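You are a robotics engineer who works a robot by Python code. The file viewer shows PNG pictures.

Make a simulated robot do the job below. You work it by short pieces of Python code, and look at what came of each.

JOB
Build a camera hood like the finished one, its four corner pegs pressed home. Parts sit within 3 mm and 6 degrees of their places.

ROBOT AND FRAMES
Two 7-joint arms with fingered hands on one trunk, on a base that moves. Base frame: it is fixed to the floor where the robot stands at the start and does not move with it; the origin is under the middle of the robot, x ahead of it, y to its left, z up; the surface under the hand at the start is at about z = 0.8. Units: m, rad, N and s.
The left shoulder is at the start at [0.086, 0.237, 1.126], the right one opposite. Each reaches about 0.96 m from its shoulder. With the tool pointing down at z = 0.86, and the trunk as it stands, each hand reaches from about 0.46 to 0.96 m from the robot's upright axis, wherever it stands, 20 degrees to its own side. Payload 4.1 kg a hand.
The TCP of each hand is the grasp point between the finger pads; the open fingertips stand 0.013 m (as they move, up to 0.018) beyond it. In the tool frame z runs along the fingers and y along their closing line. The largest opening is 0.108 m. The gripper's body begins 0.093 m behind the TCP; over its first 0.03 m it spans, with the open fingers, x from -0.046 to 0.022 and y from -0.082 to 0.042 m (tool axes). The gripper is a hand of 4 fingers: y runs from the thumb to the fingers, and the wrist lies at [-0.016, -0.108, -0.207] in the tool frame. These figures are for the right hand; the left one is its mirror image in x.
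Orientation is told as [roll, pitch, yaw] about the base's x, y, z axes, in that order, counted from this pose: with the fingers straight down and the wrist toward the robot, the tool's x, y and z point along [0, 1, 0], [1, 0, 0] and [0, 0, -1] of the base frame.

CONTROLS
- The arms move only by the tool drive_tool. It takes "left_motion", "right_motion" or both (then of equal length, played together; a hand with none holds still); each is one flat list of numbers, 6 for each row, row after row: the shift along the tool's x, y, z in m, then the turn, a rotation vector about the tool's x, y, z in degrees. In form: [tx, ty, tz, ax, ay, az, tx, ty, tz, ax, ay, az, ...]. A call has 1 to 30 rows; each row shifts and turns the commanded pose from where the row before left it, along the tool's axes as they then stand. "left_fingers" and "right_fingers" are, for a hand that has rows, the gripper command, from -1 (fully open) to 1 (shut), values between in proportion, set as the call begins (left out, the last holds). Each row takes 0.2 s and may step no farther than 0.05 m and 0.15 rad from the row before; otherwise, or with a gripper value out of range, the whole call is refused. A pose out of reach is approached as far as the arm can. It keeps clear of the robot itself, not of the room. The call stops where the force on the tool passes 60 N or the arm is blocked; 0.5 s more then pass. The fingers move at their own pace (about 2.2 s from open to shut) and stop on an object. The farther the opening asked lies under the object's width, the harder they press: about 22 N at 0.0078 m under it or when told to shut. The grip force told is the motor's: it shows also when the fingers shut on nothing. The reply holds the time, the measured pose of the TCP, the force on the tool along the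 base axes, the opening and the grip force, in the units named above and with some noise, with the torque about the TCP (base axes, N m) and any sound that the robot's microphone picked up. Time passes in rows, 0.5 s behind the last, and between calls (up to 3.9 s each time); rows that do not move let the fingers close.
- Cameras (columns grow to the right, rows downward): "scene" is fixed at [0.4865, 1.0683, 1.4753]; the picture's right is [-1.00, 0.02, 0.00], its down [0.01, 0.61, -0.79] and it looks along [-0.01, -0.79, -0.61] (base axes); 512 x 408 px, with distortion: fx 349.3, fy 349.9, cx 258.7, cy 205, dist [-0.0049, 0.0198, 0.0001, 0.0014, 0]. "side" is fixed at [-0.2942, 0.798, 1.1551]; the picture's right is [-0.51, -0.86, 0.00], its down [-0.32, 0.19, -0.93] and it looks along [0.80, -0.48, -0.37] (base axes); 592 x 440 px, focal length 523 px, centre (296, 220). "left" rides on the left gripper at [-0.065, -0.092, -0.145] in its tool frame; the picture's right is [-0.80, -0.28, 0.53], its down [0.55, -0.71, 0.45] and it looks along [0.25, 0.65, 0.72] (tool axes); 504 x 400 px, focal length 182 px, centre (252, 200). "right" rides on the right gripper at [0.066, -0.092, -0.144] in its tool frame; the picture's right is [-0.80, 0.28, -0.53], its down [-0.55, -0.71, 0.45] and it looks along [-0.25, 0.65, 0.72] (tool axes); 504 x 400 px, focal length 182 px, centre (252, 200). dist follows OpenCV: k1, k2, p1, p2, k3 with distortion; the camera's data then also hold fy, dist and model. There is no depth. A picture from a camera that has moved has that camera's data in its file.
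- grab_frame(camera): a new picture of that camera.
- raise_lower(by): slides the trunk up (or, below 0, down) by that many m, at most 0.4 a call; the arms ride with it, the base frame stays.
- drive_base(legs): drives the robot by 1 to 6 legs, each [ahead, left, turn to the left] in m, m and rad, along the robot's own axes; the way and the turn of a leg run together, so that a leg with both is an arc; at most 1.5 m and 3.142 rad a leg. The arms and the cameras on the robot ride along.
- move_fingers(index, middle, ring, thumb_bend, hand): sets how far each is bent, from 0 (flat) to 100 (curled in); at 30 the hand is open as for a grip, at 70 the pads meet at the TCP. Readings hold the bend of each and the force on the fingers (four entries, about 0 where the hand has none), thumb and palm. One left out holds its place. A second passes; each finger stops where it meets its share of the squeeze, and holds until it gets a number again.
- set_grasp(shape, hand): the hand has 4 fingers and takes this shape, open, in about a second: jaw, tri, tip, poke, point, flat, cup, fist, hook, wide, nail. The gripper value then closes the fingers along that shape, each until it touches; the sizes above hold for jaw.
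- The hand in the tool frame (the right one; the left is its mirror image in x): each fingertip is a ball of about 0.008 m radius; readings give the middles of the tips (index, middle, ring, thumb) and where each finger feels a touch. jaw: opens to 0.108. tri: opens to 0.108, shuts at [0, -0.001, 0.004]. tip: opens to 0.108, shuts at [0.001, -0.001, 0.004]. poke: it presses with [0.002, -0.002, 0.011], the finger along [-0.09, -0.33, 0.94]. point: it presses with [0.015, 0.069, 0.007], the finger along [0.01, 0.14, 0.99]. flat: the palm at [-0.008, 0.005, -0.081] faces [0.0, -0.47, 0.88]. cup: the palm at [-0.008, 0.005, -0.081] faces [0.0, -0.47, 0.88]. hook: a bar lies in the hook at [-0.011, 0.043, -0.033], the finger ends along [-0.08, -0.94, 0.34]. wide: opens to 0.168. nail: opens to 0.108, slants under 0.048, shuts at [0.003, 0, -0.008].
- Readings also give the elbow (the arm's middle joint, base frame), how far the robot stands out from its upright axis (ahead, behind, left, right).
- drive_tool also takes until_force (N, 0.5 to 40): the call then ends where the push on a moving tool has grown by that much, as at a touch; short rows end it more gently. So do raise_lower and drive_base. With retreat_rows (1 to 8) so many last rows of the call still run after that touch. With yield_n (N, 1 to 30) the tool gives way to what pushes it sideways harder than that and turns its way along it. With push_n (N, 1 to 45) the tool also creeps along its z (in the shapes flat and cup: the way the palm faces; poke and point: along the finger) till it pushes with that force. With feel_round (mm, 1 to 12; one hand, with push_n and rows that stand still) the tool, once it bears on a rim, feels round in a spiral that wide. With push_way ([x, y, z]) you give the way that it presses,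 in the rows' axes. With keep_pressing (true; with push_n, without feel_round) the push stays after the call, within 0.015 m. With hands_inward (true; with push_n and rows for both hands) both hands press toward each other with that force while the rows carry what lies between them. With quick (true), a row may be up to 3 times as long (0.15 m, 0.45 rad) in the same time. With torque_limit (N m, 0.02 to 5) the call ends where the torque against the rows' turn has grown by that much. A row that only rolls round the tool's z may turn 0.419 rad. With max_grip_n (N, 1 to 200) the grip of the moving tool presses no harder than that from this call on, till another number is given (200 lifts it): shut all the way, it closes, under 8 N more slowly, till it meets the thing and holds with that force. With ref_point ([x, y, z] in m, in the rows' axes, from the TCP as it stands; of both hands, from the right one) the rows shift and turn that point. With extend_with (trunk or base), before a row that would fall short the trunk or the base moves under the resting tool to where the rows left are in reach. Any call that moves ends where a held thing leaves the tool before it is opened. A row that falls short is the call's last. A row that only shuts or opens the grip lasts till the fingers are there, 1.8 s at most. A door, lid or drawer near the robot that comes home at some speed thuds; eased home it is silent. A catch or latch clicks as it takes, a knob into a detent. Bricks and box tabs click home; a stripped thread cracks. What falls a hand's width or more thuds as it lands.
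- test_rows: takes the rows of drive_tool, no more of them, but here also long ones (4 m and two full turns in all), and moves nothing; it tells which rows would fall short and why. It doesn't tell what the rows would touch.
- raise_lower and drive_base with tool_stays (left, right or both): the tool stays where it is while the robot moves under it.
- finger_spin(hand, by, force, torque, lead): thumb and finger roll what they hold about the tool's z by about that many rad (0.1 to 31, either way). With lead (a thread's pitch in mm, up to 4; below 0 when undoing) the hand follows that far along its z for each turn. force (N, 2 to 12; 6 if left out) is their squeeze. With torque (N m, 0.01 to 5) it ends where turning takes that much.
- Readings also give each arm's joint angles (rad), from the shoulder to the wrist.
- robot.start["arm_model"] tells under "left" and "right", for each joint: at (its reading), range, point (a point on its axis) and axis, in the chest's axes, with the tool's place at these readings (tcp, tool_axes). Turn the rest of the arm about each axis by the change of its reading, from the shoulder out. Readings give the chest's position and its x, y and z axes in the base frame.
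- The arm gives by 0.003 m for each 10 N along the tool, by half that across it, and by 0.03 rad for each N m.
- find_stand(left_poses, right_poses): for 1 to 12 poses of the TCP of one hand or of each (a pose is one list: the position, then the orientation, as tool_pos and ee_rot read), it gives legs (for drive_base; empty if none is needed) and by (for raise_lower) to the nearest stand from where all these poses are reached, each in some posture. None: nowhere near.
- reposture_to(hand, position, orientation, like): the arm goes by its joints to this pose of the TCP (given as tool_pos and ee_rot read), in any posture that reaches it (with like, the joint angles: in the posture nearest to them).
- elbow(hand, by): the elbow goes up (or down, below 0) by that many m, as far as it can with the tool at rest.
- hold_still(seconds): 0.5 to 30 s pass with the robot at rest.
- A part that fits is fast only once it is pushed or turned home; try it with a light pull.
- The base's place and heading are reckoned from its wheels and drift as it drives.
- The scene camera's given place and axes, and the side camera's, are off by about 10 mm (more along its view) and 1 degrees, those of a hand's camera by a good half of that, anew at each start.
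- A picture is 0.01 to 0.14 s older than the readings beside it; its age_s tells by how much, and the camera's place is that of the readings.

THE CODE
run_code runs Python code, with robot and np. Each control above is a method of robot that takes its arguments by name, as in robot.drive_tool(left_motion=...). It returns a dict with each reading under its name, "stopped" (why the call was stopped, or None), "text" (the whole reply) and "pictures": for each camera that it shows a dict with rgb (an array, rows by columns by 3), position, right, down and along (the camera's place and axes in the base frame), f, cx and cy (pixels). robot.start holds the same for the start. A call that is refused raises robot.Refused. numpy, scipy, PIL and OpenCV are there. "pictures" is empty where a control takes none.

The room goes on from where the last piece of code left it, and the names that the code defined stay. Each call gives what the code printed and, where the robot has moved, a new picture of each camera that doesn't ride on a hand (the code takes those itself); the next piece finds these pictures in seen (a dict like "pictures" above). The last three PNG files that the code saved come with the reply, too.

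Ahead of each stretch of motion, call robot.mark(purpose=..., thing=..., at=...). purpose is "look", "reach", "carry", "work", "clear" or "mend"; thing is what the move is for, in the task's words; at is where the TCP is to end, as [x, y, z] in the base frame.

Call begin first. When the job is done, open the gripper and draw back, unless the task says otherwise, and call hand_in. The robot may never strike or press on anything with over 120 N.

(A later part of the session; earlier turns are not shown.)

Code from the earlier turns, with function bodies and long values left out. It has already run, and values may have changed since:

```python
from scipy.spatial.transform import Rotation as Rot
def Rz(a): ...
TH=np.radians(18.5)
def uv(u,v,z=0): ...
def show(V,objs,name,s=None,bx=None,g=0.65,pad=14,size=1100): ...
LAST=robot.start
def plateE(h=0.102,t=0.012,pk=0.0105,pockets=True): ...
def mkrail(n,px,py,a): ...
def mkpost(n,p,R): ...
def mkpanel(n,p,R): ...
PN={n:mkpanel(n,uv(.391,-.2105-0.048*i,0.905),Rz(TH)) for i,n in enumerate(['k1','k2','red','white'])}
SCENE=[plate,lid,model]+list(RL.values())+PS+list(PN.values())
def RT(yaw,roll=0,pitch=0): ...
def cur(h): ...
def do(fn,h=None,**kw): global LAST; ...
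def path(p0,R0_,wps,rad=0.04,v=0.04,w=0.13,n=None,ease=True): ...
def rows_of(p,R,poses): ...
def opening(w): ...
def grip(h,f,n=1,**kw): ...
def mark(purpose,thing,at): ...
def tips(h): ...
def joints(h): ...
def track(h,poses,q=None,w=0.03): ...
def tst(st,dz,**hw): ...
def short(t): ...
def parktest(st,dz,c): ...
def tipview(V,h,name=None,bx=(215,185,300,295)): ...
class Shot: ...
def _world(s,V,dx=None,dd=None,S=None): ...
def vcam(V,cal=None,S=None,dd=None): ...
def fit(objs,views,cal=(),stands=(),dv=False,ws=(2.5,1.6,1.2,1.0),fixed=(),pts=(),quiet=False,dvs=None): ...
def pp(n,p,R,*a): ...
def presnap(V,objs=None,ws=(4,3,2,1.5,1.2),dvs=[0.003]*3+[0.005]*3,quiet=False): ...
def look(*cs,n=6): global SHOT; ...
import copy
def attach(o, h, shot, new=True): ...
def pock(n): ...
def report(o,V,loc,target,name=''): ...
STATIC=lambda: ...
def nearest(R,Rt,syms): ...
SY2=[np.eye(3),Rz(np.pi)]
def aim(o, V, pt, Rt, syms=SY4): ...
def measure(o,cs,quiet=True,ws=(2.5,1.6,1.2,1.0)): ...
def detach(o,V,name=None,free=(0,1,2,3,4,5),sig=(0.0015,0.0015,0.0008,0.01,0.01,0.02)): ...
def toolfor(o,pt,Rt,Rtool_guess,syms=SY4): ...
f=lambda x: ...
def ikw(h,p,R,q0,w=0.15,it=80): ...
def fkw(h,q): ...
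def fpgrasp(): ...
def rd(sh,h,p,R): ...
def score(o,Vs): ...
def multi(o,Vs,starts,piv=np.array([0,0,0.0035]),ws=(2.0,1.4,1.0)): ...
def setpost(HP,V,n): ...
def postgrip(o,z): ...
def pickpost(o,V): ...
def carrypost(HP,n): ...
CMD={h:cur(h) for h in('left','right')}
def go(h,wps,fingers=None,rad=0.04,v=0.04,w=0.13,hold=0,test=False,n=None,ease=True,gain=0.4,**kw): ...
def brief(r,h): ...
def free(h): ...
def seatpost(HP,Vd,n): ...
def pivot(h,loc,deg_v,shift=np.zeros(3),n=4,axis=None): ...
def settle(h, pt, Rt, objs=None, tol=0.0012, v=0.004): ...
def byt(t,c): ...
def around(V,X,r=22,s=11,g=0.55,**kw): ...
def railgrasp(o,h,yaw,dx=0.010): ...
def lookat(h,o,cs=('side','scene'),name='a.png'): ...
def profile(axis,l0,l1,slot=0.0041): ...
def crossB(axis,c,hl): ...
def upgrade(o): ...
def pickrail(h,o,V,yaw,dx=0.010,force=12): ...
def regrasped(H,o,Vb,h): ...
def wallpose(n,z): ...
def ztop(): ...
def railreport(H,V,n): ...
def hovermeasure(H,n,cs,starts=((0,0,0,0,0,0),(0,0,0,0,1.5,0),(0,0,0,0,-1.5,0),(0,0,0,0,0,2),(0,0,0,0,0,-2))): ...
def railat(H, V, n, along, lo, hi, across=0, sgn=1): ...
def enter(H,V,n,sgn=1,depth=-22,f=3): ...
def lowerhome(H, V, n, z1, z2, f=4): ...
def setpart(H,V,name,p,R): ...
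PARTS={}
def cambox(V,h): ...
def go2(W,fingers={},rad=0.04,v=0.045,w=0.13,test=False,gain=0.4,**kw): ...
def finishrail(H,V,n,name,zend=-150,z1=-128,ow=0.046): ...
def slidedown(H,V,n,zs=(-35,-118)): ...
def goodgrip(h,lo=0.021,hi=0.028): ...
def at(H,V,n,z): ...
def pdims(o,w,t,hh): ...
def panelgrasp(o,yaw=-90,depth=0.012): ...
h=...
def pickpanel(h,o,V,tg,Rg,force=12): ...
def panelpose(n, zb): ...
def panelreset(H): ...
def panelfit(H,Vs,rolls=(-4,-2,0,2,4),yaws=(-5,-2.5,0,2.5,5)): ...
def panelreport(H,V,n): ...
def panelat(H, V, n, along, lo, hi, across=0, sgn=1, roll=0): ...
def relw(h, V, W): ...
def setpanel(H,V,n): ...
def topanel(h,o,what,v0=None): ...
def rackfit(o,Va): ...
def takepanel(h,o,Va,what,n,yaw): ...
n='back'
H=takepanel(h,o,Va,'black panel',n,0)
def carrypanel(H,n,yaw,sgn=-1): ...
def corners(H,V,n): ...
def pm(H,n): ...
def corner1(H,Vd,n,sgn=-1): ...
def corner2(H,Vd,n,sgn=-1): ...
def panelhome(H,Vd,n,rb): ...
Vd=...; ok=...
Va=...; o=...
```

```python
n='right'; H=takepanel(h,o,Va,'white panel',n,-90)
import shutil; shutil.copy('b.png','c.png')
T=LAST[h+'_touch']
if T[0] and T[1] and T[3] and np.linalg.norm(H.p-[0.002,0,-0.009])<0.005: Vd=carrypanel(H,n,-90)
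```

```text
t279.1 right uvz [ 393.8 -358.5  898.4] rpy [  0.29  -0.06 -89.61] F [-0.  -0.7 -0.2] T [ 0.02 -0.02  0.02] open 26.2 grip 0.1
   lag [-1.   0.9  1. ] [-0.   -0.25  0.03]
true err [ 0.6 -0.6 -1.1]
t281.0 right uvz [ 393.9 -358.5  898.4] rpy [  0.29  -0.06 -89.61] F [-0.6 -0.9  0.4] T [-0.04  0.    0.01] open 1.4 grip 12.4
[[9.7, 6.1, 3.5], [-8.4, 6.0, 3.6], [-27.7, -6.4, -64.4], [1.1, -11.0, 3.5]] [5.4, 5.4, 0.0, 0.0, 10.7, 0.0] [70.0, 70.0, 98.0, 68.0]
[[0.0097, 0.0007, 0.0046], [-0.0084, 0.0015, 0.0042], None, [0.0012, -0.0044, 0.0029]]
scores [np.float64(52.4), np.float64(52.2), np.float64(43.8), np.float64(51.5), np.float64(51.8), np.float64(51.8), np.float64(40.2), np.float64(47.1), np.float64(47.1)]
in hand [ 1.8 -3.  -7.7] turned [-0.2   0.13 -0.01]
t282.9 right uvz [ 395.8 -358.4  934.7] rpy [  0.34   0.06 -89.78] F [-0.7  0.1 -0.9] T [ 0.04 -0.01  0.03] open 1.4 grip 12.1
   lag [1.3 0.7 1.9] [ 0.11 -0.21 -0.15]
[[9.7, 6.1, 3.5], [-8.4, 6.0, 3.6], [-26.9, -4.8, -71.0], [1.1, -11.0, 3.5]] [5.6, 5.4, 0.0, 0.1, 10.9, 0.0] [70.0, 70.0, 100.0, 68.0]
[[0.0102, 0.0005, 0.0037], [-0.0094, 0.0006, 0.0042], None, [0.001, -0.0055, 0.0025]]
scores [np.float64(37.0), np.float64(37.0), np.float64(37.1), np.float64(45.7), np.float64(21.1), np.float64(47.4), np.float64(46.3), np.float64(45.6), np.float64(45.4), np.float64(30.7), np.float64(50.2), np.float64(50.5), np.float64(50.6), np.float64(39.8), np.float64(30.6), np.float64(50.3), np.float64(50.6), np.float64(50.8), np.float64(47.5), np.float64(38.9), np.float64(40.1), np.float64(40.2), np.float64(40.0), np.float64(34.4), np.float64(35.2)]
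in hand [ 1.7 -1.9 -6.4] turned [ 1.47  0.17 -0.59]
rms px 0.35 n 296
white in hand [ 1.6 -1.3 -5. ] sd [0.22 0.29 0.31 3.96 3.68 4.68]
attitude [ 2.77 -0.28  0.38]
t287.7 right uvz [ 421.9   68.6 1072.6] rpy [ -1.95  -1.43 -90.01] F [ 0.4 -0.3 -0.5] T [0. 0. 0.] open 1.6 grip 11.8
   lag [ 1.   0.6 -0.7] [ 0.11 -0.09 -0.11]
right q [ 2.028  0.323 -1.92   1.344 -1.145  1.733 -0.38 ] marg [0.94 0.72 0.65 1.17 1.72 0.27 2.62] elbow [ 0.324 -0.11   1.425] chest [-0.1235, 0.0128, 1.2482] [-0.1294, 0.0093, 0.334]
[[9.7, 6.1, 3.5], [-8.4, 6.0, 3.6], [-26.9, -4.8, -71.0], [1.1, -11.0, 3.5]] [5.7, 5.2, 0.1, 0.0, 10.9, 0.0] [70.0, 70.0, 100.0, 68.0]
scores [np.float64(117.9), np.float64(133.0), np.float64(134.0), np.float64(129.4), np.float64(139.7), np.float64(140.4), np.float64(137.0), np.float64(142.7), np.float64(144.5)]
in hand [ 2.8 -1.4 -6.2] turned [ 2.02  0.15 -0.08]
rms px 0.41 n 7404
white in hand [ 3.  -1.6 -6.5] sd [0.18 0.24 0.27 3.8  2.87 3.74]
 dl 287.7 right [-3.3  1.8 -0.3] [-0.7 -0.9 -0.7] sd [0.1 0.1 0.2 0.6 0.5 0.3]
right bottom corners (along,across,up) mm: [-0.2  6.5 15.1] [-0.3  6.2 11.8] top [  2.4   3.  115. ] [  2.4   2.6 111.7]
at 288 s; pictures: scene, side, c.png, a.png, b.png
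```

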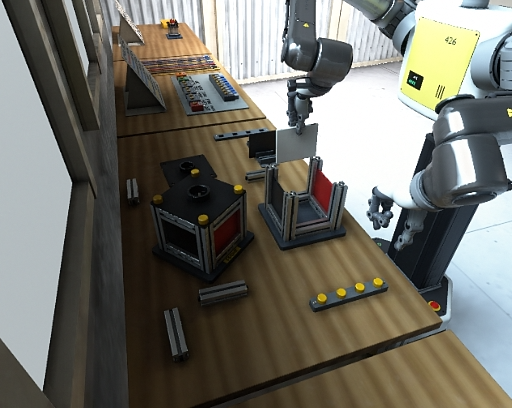

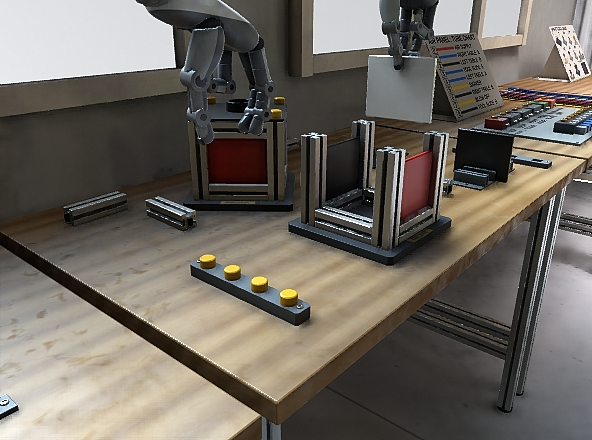

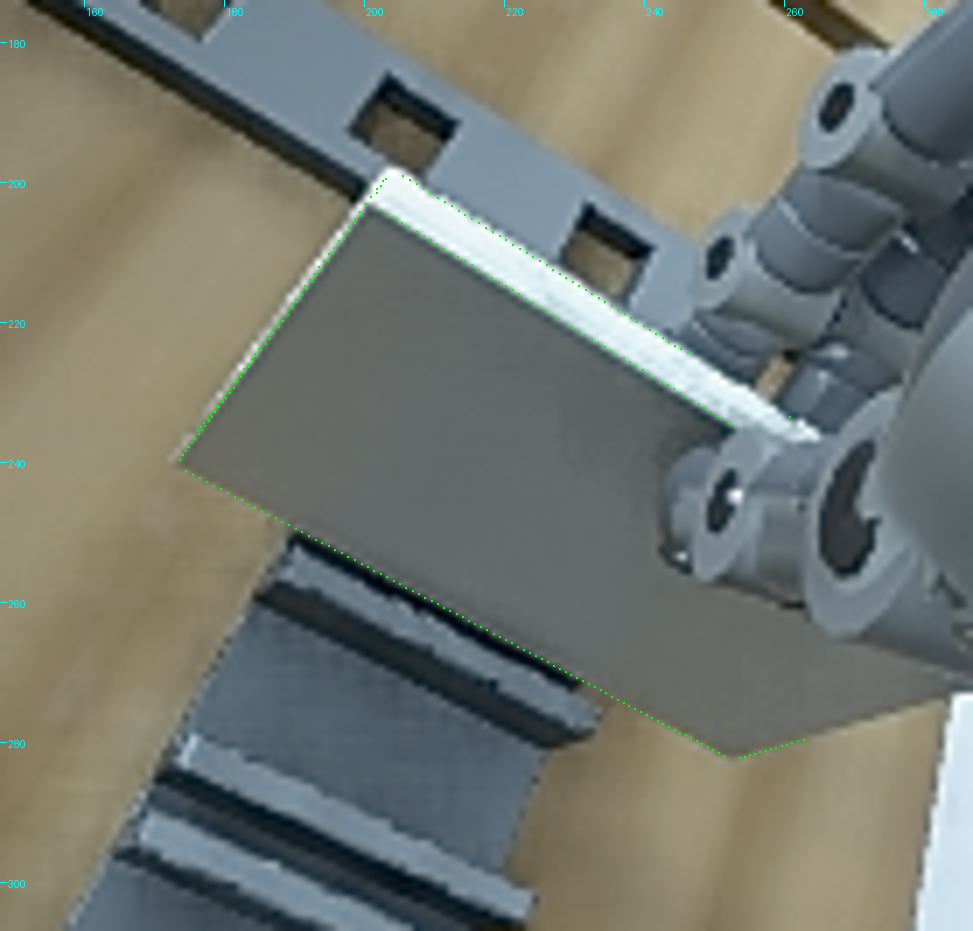

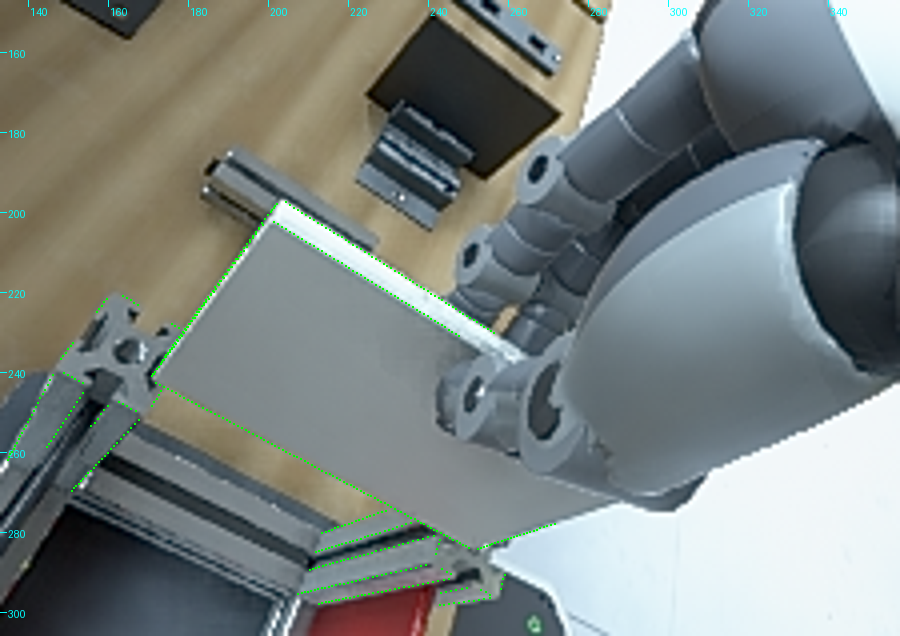

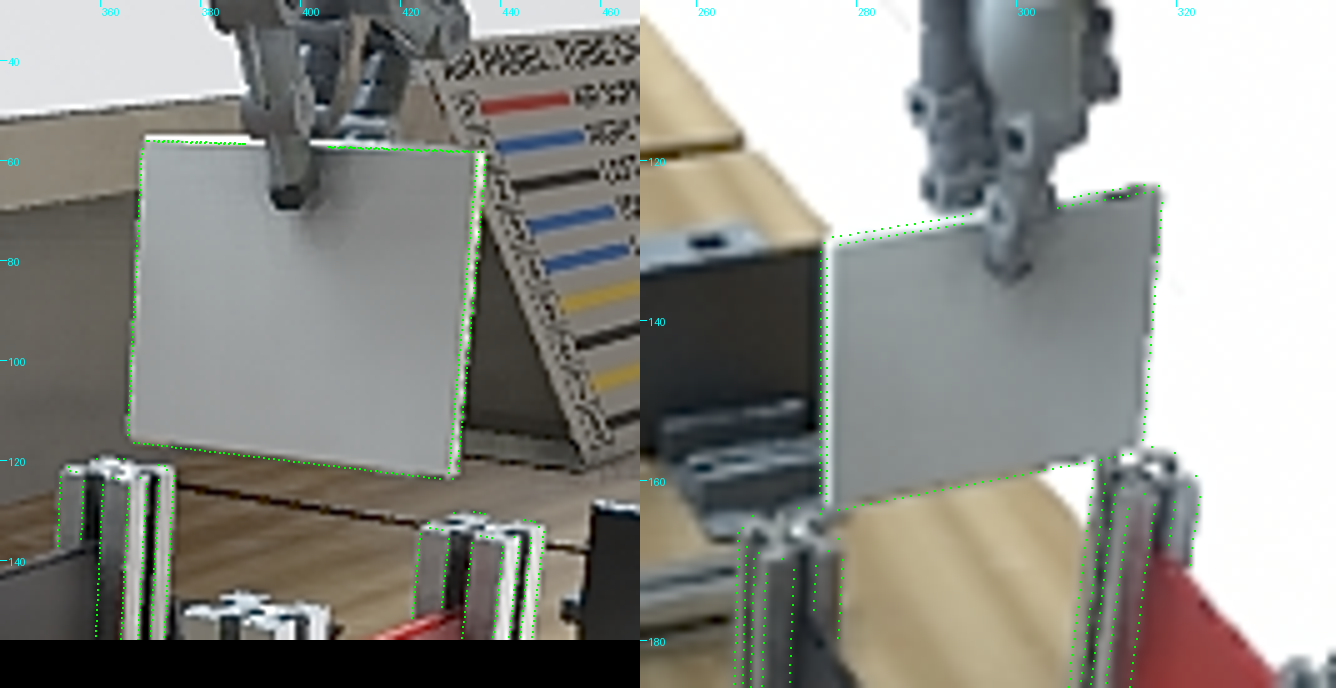

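```python
R_=H.R.copy()
Vd,ok=corner1(H,Vd,n); print(ok, np.round(np.degrees(Rot.from_matrix(H.R@R_.T).as_rotvec()),2))
```

```text
t289.0 right uvz [ 422.8   66.  1063.9] rpy [ -2.46  -3.61 -89.78] F [ 0.3 -0.  -1.1] T [0.01 0.03 0.  ] open 1.6 grip 12.0
   lag [ 1.   0.4 -1.4] [-0.16  0.16 -0.  ]
rms px 0.40 n 7354
white in hand [ 3.  -1.6 -6.4] sd [0.19 0.24 0.28 3.42 2.99 3.64]
 dl 289.0 right [-3.3  1.4  0.1] [ 0.4  0.7 -0.2] sd [0.1 0.1 0.2 0.6 0.4 0.3]
right bottom corners (along,across,up) mm: [-0.3 -0.2  7.2] [-0.4 -0.2  2.8] top [  3.4  -0.1 107.1] [  3.3  -0.1 102.7]
t290.3 right uvz [ 420.4   66.1 1059.8] rpy [ -2.46  -3.61 -89.78] F [-0.4 -0.2 -0.7] T [ 0.01 -0.   -0.01] open 2.3 grip 12.3
   lag [-1.9  0.3  0.1] [-0.14  0.02  0.01]
rms px 0.41 n 7374
white in hand [ 3.1 -1.9 -6.3] sd [0.19 0.25 0.28 3.4  3.13 3.59]
 dl 290.3 right [-2.   1.6 -0.6] [ 0.4  0.5 -0. ] sd [0.1 0.1 0.2 0.6 0.4 0.3]
right bottom corners (along,across,up) mm: [-3.5 -0.7  3.7] [-3.7 -1.5 -3.5] top [  2.4   0.9 103.5] [ 2.2  0.2 96.3]
True [-0.85 -1.27  0.3 ]
at 290 s; pictures: scene, side, a.png, b.png
```

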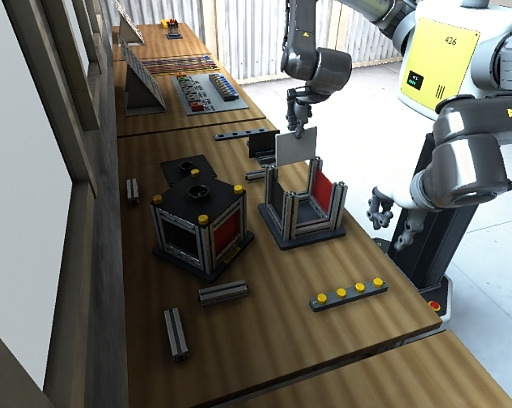

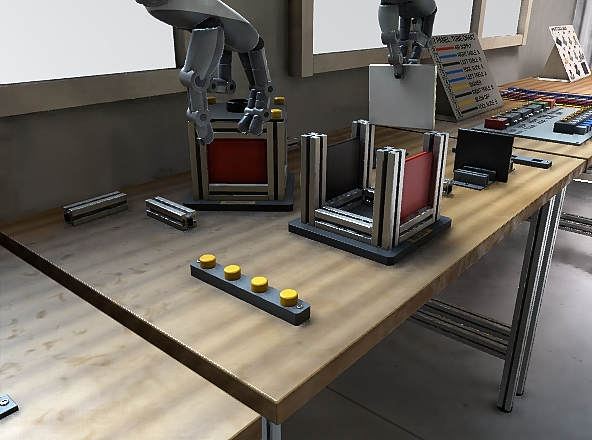

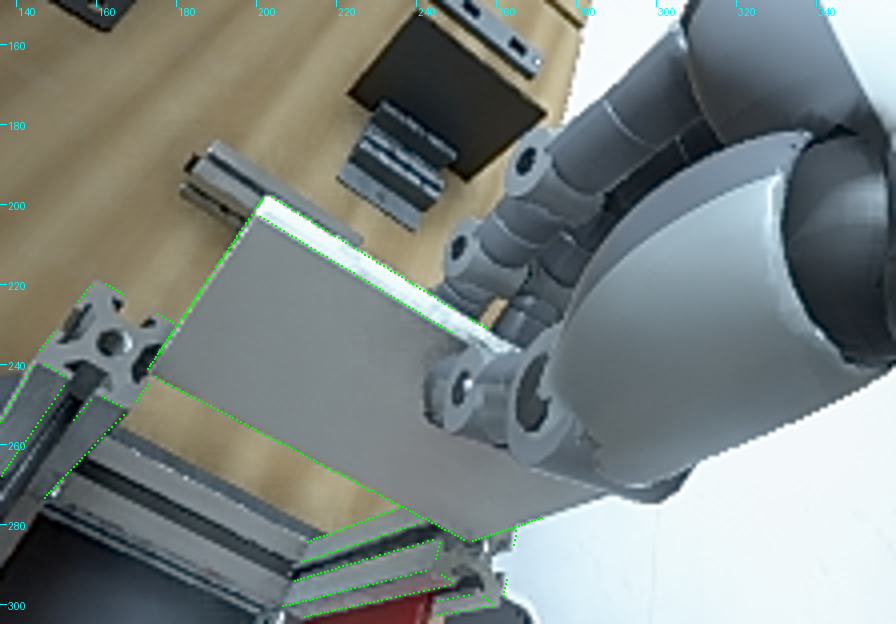

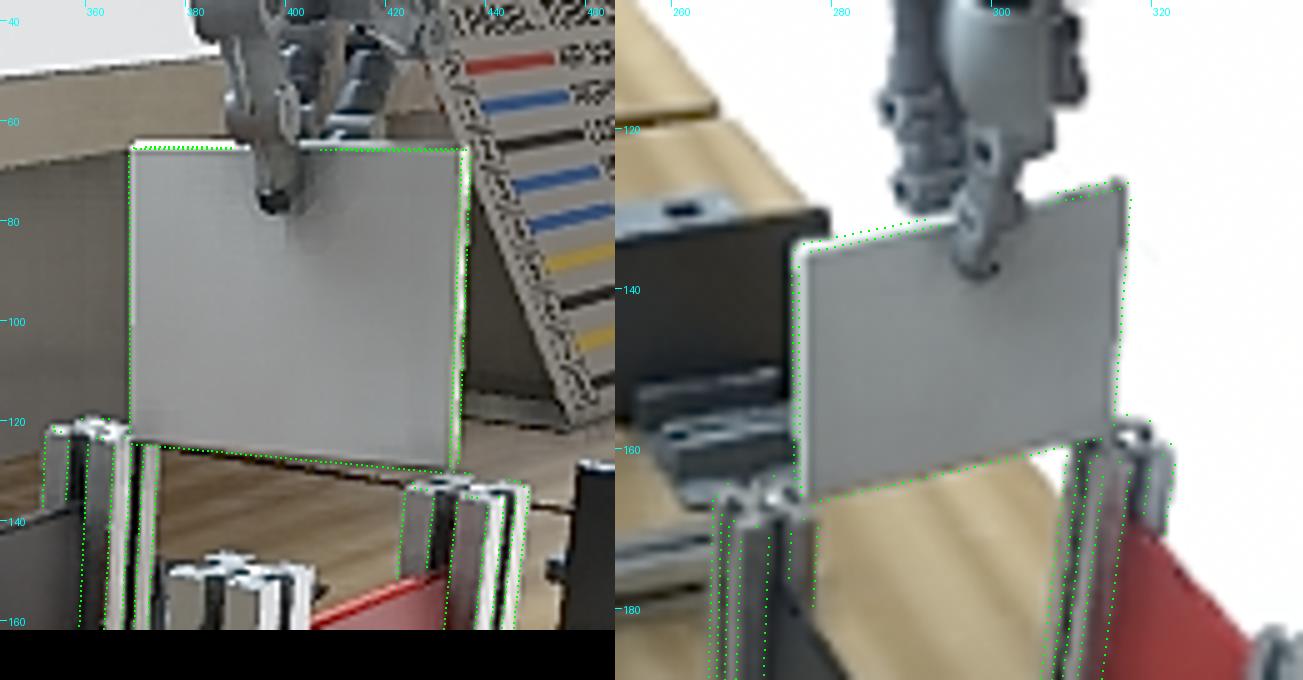

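```python
V=Vd[0]
r=go(h,relw(h,V,[panelat(H,V,n,0,-4,2.6,across=-0.3,sgn=-1)]),v=0.002,w=0.015,until_force=2)
Vd=pm(H,n); C=corners(H,Vd[0],n); tips(h)
if C[1,2]<-1.5 and np.abs(C[:,0]).max()<2.2:
    Vd,ok=corner2(H,Vd,n); print(ok)
```

```text
t291.5 right uvz [ 426.2   64.8 1060.9] rpy [ -2.35  -2.81 -89.84] F [ 0.1  0.3 -0.5] T [-0.01  0.   -0.02] open 2.3 grip 11.7
   lag [ 1.5 -0.4  2. ] [-0.24  0.17 -0.34]
rms px 0.41 n 7438
white in hand [ 3.1 -1.6 -5.8] sd [0.18 0.24 0.26 3.56 3.03 3.83]
 dl 291.5 right [-2.6  1.5 -0.5] [ 0.4 -0.   0.6] sd [0.1 0.1 0.2 0.6 0.4 0.3]
right bottom corners (along,across,up) mm: [ 1.6 -1.   4.6] [ 1.4 -2.  -2.7] top [  7.6  -0.7 104.4] [ 7.4 -1.8 97.1]
[[9.7, 6.1, 3.5], [-9.1, 6.5, 2.1], [-26.9, -4.8, -71.0], [1.1, -11.0, 3.5]] [5.4, 5.4, 0.0, 0.0, 10.8, 0.0] [70.0, 71.0, 100.0, 68.0]
t294.0 right uvz [ 417.7   64.2 1034.6] rpy [  0.86  -2.64 -89.04] F [-0.1 -0.1 -1.2] T [ 0.03 -0.02  0.  ] open 2.2 grip 12.2
   lag [-0.5 -2.1 -0.2] [-0.11  0.34  0.26]
rms px 0.41 n 7495
white in hand [ 3.  -1.9 -6.3] sd [0.19 0.26 0.28 3.77 3.83 4.28]
 dl 294.0 right [-1.8  2.9  0.5] [-0.1  1.  -0.4] sd [0.1 0.1 0.2 0.6 0.4 0.3]
right bottom corners (along,across,up) mm: [ -0.3  -0.8 -24.1] [ -0.3   0.4 -23.7] top [-0.7 -0.7 75.9] [-0.7  0.4 76.3]
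True
at 294 s; pictures: scene, side, a.png, b.png
```

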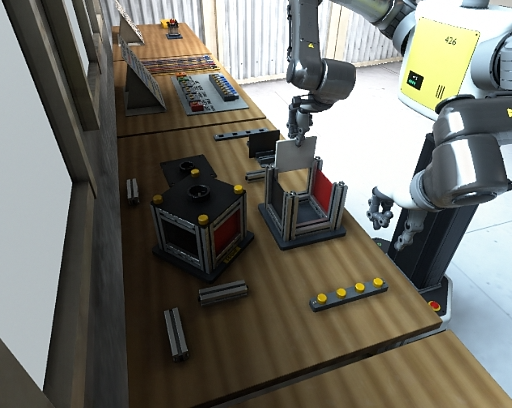

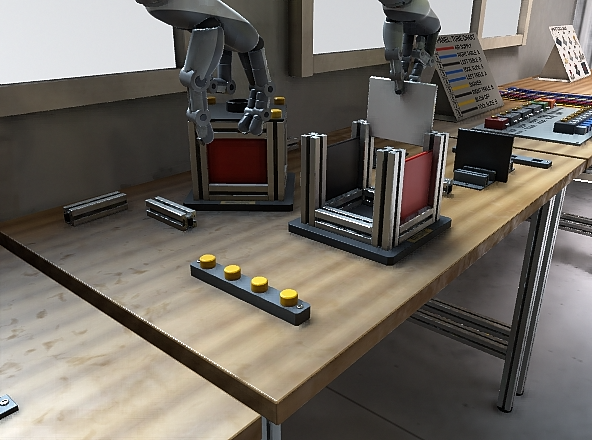

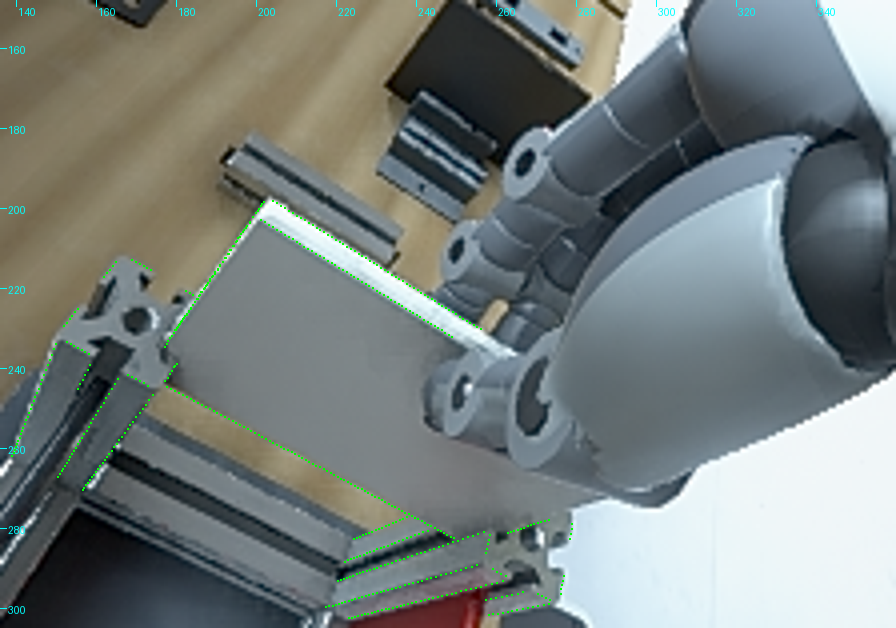

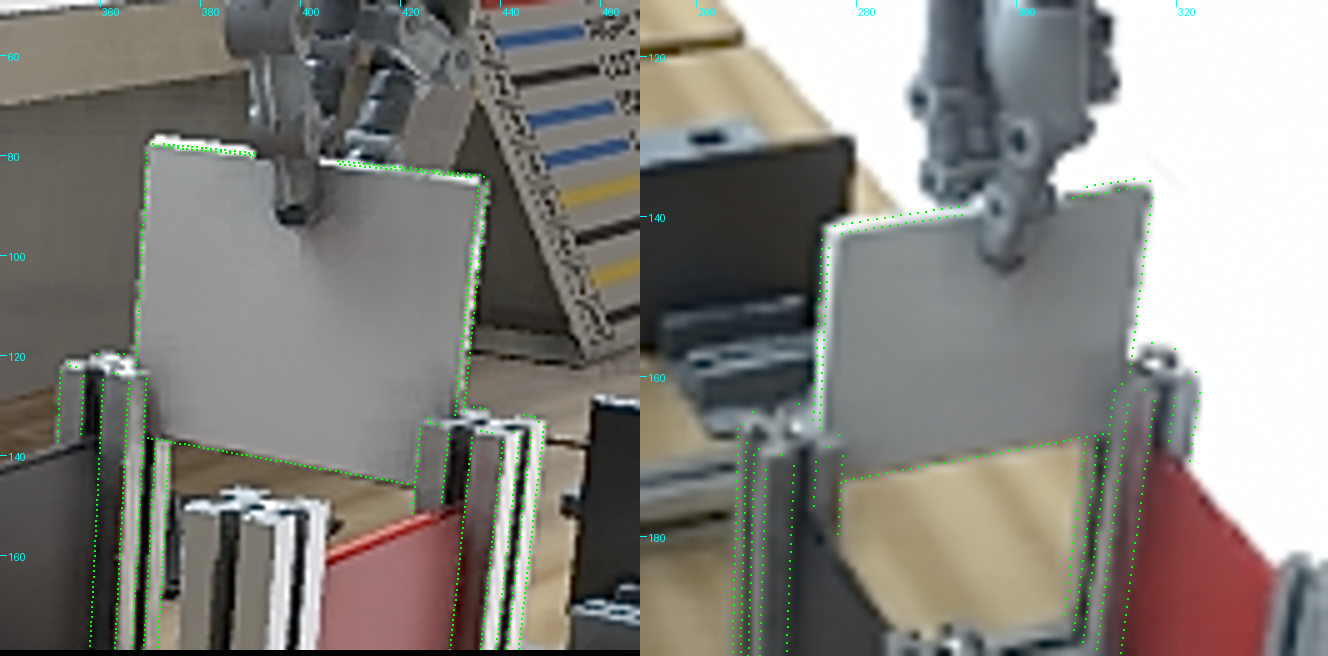

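```python
H.sig=(0.0003,0.0004,0.0005,0.006,0.006,0.006)
Vd,ok=panelhome(H,Vd,n,PARTS['Rright_b']); print(ok)
shutil.copy('a.png','c.png')
if ok:
    mark('clear','white panel',CMD[h][0]+[0,0,0.08]); grip(h,opening(0.024)); tips(h)
    if free(h):
        setpanel(H,Vd[0],n)
        o=PN['k2']; Va=topanel(h,o,'black panel'); rackfit(o,Va)
```

```text
t298.0 right uvz [419.2  66.9 944.8] rpy [  0.69  -2.64 -89.44] F [ 0.3  0.6 -0.5] T [0.02 0.03 0.03] open 2.0 grip 12.2
   lag [ 0.9  2.6 -1.7] [-0.04 -0.01  0.12]
None
rms px 0.41 n 7275
white in hand [ 3.  -1.8 -6.3] sd [0.3  0.24 0.27 2.97 4.69 4.46]
 dl 298.0 right [-1.9  0.9  0.9] [-0.1 -1.3 -1.9] sd [0.1 0.1 0.1 0.5 0.3 0.3]
right bottom corners (along,across,up) mm: [   1.    -0.1 -113.5] [   1.    -0.2 -113.2] top [  0.8   0.6 -13.5] [  0.8   0.5 -13.2]
right ends (along,across,up) mm: [   0.2   -0.5 -149.4] [   0.2   -0.2 -149.4] roll 0.4
t300.0 right uvz [417.3  63.8 932.8] rpy [  0.46  -2.23 -89.44] F [1.2 0.3 0.6] T [-0.02  0.04  0.02] open 2.0 grip 12.0
   > stopped in row 7 (right hand): the force on the tool changed by as much as was asked; the commanded pose now lies on the row's line, as far along as the tool got
   lag [-0.5 -1.1  0. ] [0.   0.09 0.  ]
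stopped in row 7 (right hand): the force on the tool changed by as much as was asked; the commanded pose now lies on the row's line, as far along as the tool got
rms px 0.41 n 7160
white in hand [ 3.  -2.  -6.3] sd [0.3  0.26 0.29 5.97 5.   5.09]
 dl 300.0 right [-2.   2.5  0.5] [ 3.4  1.9 -1.9] sd [0.1 0.1 0.1 0.5 0.4 0.3]
right bottom corners (along,across,up) mm: [  -1.8   -0.5 -125.3] [  -1.8   -0.5 -126.1] top [ -1.2  -0.9 -25.3] [ -1.2  -0.9 -26.1]
[[8.7, 6.5, 3.7], [-8.8, 6.0, 4.4], [-26.9, -4.8, -71.0], [1.1, -11.0, 3.5]] [6.2, 5.1, 0.1, 0.0, 11.1, 0.0] [70.0, 70.0, 100.0, 68.0]
top -25.7
True
t301.5 right uvz [417.2  64.  932.8] rpy [  0.46  -2.23 -89.44] F [ 0.1  0.4 -0.1] T [-0.01 -0.01  0.02] open 23.6 grip 0.0
[[8.4, 19.3, 4.1], [-8.7, 20.0, 4.2], [-27.2, -6.9, -59.6], [-0.2, -20.8, 2.4]] [0.0, 0.0, 0.1, 0.0, 0.0, 0.0] [61.0, 61.0, 95.0, 62.0]
t304.8 right uvz [ 393.7 -256.3  924. ] rpy [  0.17   0.34 -89.44] F [-0.  -0.3  0.6] T [0.02 0.   0.  ] open 23.9 grip 0.0
   lag [-0.5  0.9 -0.9] [ 0.35 -0.17 -0.05]
right q [ 1.761  0.948 -2.178  1.881 -1.698  1.377 -0.332] marg [1.21 1.35 0.39 0.63 1.16 0.63 2.67] elbow [ 0.298 -0.368  1.376] chest [-0.124, 0.0111, 1.2477] [-0.1294, 0.0093, 0.334]
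rms px 0.39 n 5374
k2      uvz [ 395.5 -257.7  904.5] rpy [ 1.   -0.07  0.71] sd [0.32 0.45 0.33 4.99 4.61 8.11]
 dl 304.8 right [-0.4 -1.9  0.6] [-0.7 -0.6  2.3] sd [0.2 0.2 0.4 1.4 1.3 0.9]
[101.7, 101.8, 102.2, 96.3, 102.1, 102.3]
rms px 0.40 n 5375
k2      uvz [ 395.2 -257.9  904.7] rpy [ 1.09 -0.26  0.74] sd [0.32 0.46 0.33 4.95 4.6  8.08]
 dl 304.8 right [-0.5 -2.   1. ] [-0.7 -0.8  1.4] sd [0.2 0.2 0.4 1.4 1.3 0.9]
foot [ 395.7 -256.   804.7]
at 305 s; pictures: scene, side, b.png, c.png, a.png
```

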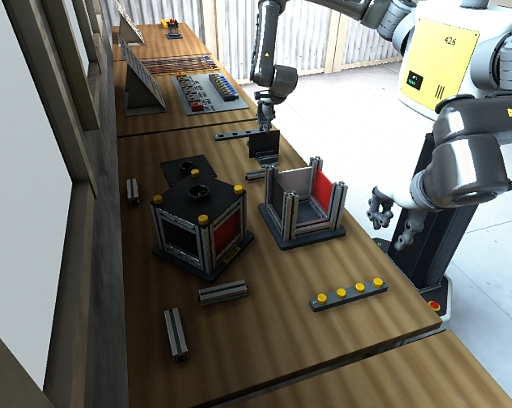

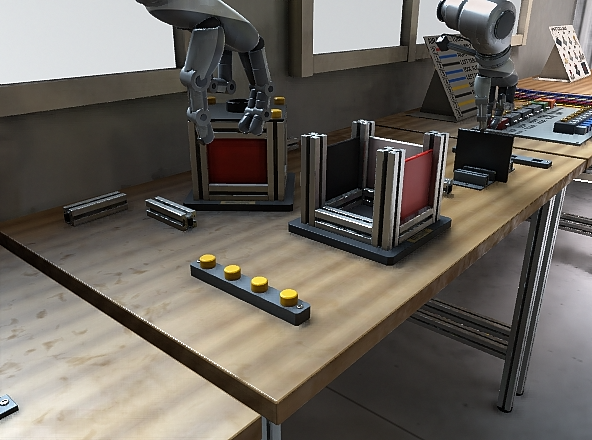

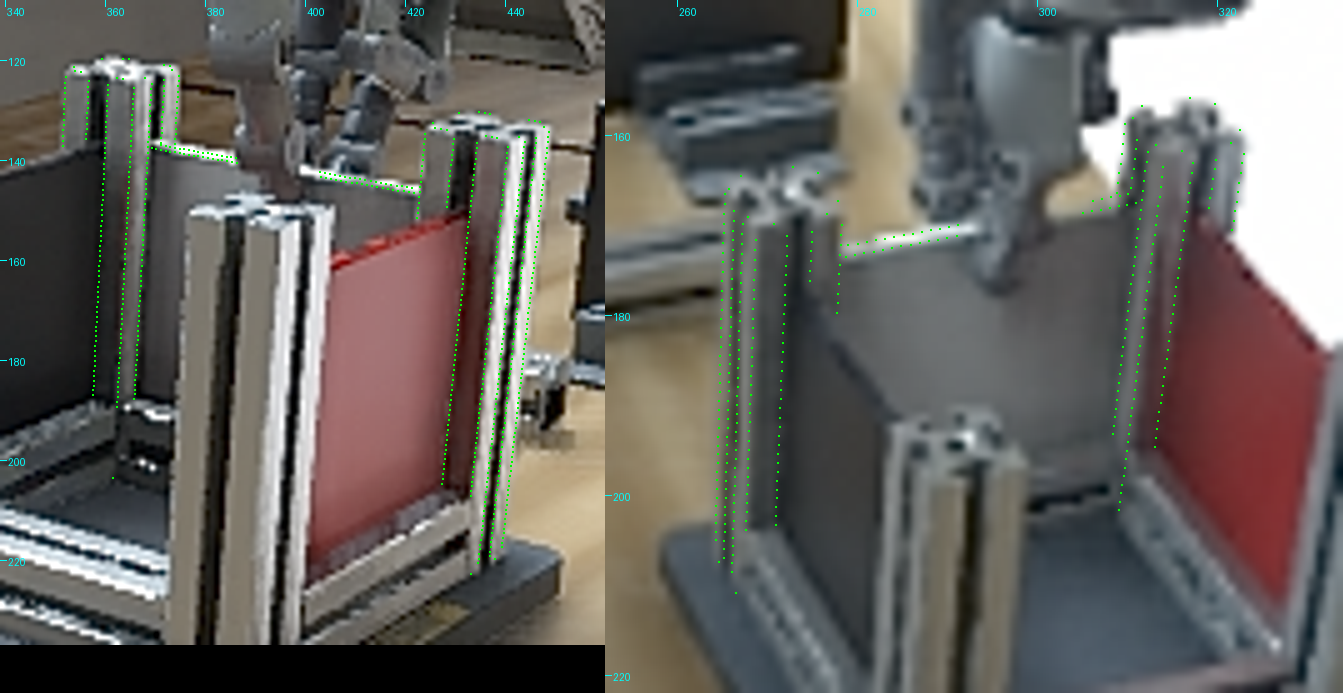

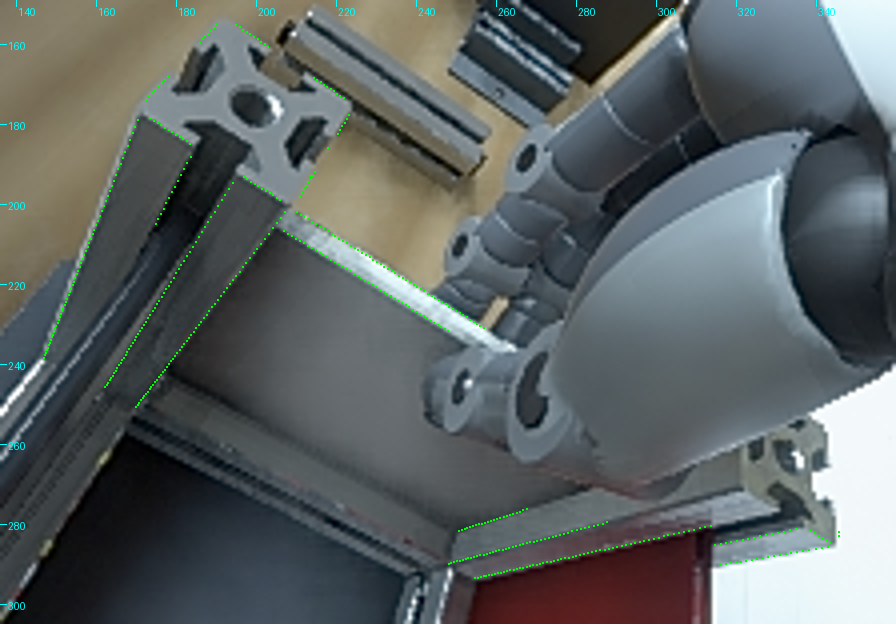

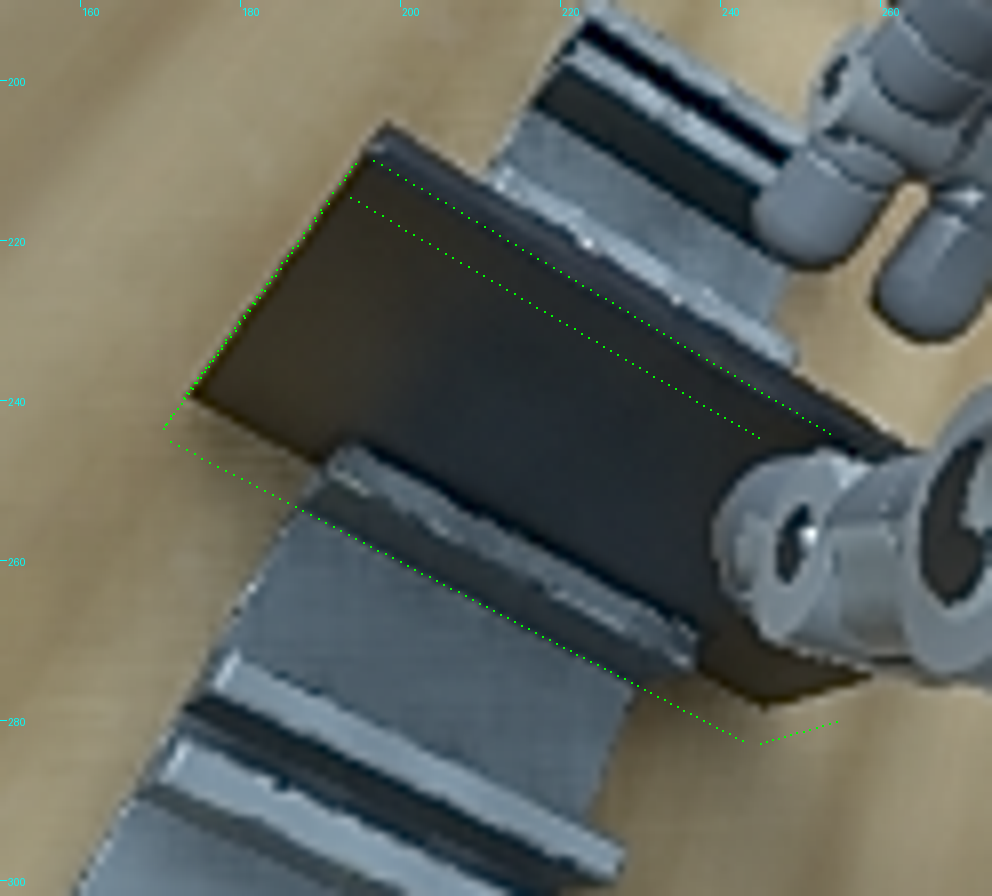

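```python
o.p=o.p+uv(0,-0.005,0); rackfit(o,Va); show(Va[0],SCENE,'b.png',s=2,bx=(0,0,504,400))
```

```text
[95.3, 92.7, 116.7, 117.0, 117.7, 111.6]
rms px 0.39 n 5410
k2      uvz [ 395.2 -263.8  903.1] rpy [ 0.1  -0.    0.14] sd [0.31 0.38 0.3  4.09 3.87 4.78]
 dl 304.8 right [-0.6 -1.9  0.6] [-0.9 -1.2  1.3] sd [0.2 0.2 0.4 1.4 1.3 0.9]
foot [ 395.2 -263.7  803.1]
at 305 s; pictures: a.png, b.png
```

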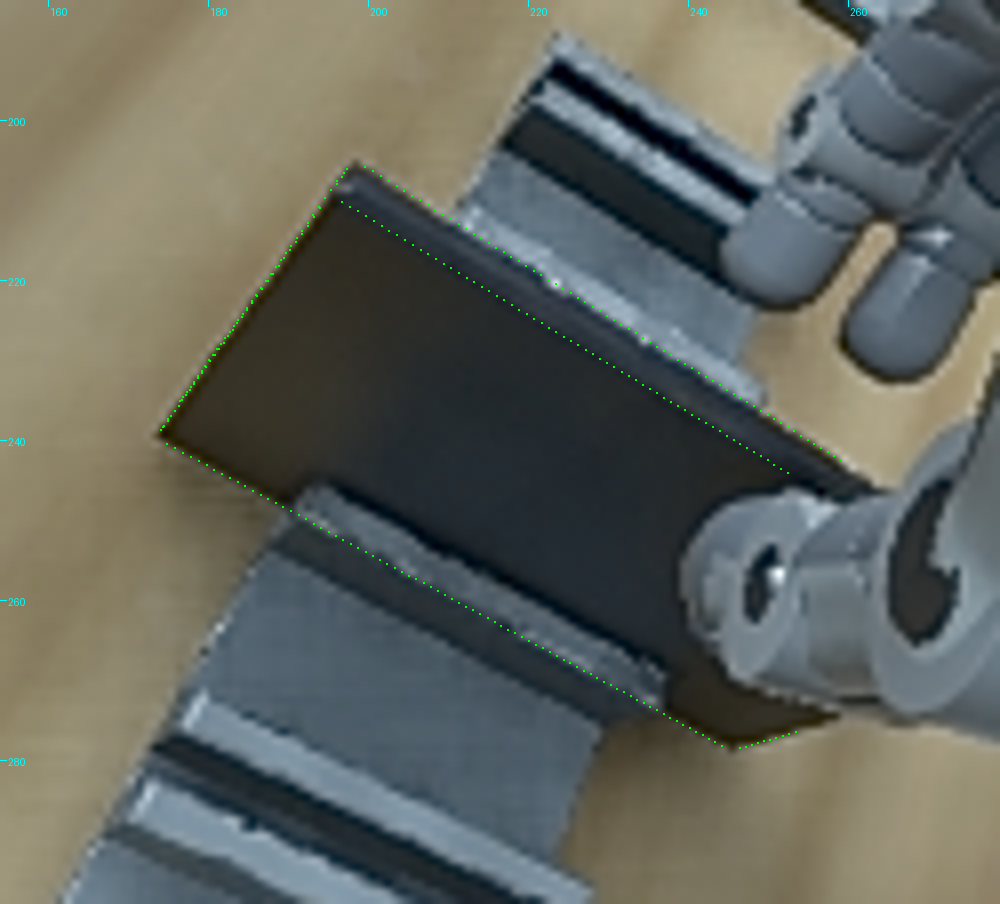

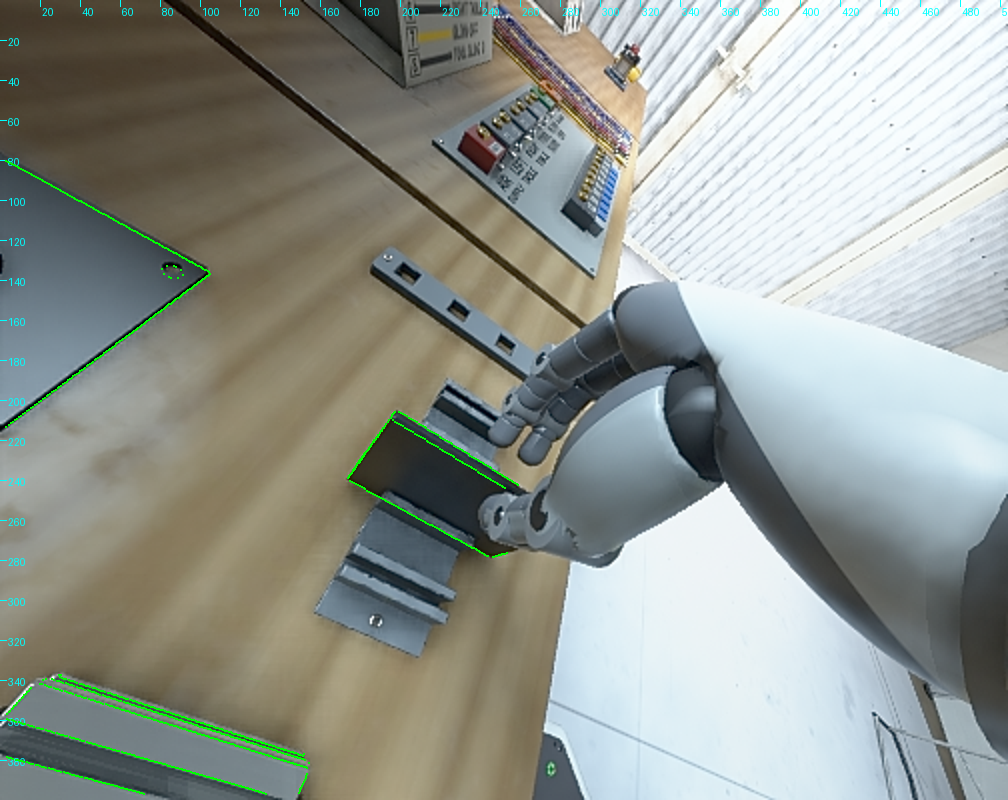

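```python
n='left'; H=takepanel(h,o,Va,'black panel',n,-90)
c,Rw=wallpose(n,ztop()); t,Rt=toolfor(H,c+[0,0,0.113],Rw,RT(-90),SY2); tb,Rb=toolfor(H,*panelpose(n,-0.125),RT(-90),SY2); p0=CMD[h][0]
W=[(np.r_[p0[:2],1.04],None),(uv(.41,-.06,1.10),RT(-90)),(t+[0,0,0.03],Rt),(t,Rt)]
print(go(h,W+[(tb,Rb)],test=True,rad=0.025))
print(track(h,[(t,R if R is not None else CMD[h][1]) for t,R in W]))
print(track(h,[(t,R if R is not None else CMD[h][1]) for t,R in W+[(tb,Rb)]]))
```

```text
t306.1 right uvz [ 395.3 -262.6  893.8] rpy [  0.     0.23 -89.78] F [-0.2 -0.6 -0.7] T [ 0.04 -0.01  0.04] open 23.9 grip 0.0
   lag [ 0.   0.3 -0.2] [ 0.18 -0.07  0.16]
true err [ 0.9 -0.9  0.7]
t307.8 right uvz [ 395.3 -262.7  893.5] rpy [  0.     0.23 -89.78] F [-0.6 -0.5 -0.5] T [-0.   -0.01  0.  ] open 3.7 grip 11.8
[[8.7, 9.2, 3.8], [-10.1, 8.3, 3.2], [-26.2, -8.6, -63.8], [1.2, -9.2, 2.9]] [4.9, 5.1, 0.1, 0.0, 10.0, 0.0] [70.0, 70.0, 98.0, 69.0]
[[0.009, 0.0033, 0.0037], [-0.0097, 0.0027, 0.004], None, [0.0011, -0.0028, 0.0036]]
scores [np.float64(43.2), np.float64(42.9), np.float64(35.3), np.float64(39.4), np.float64(39.4), np.float64(51.1), np.float64(49.7), np.float64(51.1), np.float64(51.0)]
in hand [ 1.5  1.9 -9.6] turned [ 1.28 -0.05  0.49]
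t309.9 right uvz [ 394.8 -263.6  928.4] rpy [  0.     0.23 -89.78] F [-0.4 -0.5 -1.7] T [0.   0.   0.02] open 3.5 grip 12.0
   lag [-0.4 -0.8 -0.5] [ 0.11 -0.04  0.09]
[[8.7, 9.2, 3.8], [-9.8, 7.8, 3.8], [-26.5, -3.8, -70.9], [1.2, -9.2, 2.9]] [5.6, 5.0, 0.1, 0.0, 10.5, 0.0] [70.0, 70.0, 100.0, 69.0]
[[0.01, 0.0038, 0.0035], [-0.0099, 0.0027, 0.0034], None, [0.0015, -0.003, 0.0034]]
scores [np.float64(42.1), np.float64(45.1), np.float64(40.7), np.float64(31.8), np.float64(29.0), np.float64(41.1), np.float64(45.0), np.float64(45.1), np.float64(43.4), np.float64(54.2), np.float64(40.3), np.float64(45.0), np.float64(45.2), np.float64(54.3), np.float64(55.2), np.float64(32.8), np.float64(37.1), np.float64(44.2), np.float64(55.1), np.float64(54.9), np.float64(33.8), np.float64(34.2), np.float64(38.6), np.float64(45.3), np.float64(45.8)]
in hand [  1.7   1.1 -10.9] turned [ 1.92 -0.35  2.06]
rms px 0.43 n 362
k2 in hand [  1.7   1.2 -11.2] sd [0.18 0.29 0.28 4.02 3.13 4.58]
attitude [ 2.37  0.34 -1.27]
True
(array([ 2.0324, -0.0713, -1.8989,  0.8273, -1.1109,  1.8613, -0.5041]), np.float64(3.8286892369926125e-16), np.float64(0.14583985764944773), array([0.2635, 0.1168, 1.369 ]), array([0.271 , 0.4341, 1.2697]))
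(array([ 1.8141, -0.2089, -2.0142,  0.7083, -1.1798,  1.7275, -0.4735]), np.float64(1.4350948554109637e-16), np.float64(0.19252954347325416), array([0.2596, 0.1341, 1.2742]), array([0.271 , 0.4341, 1.1317]))
at 310 s; pictures: scene, side, a.png, b.png
```

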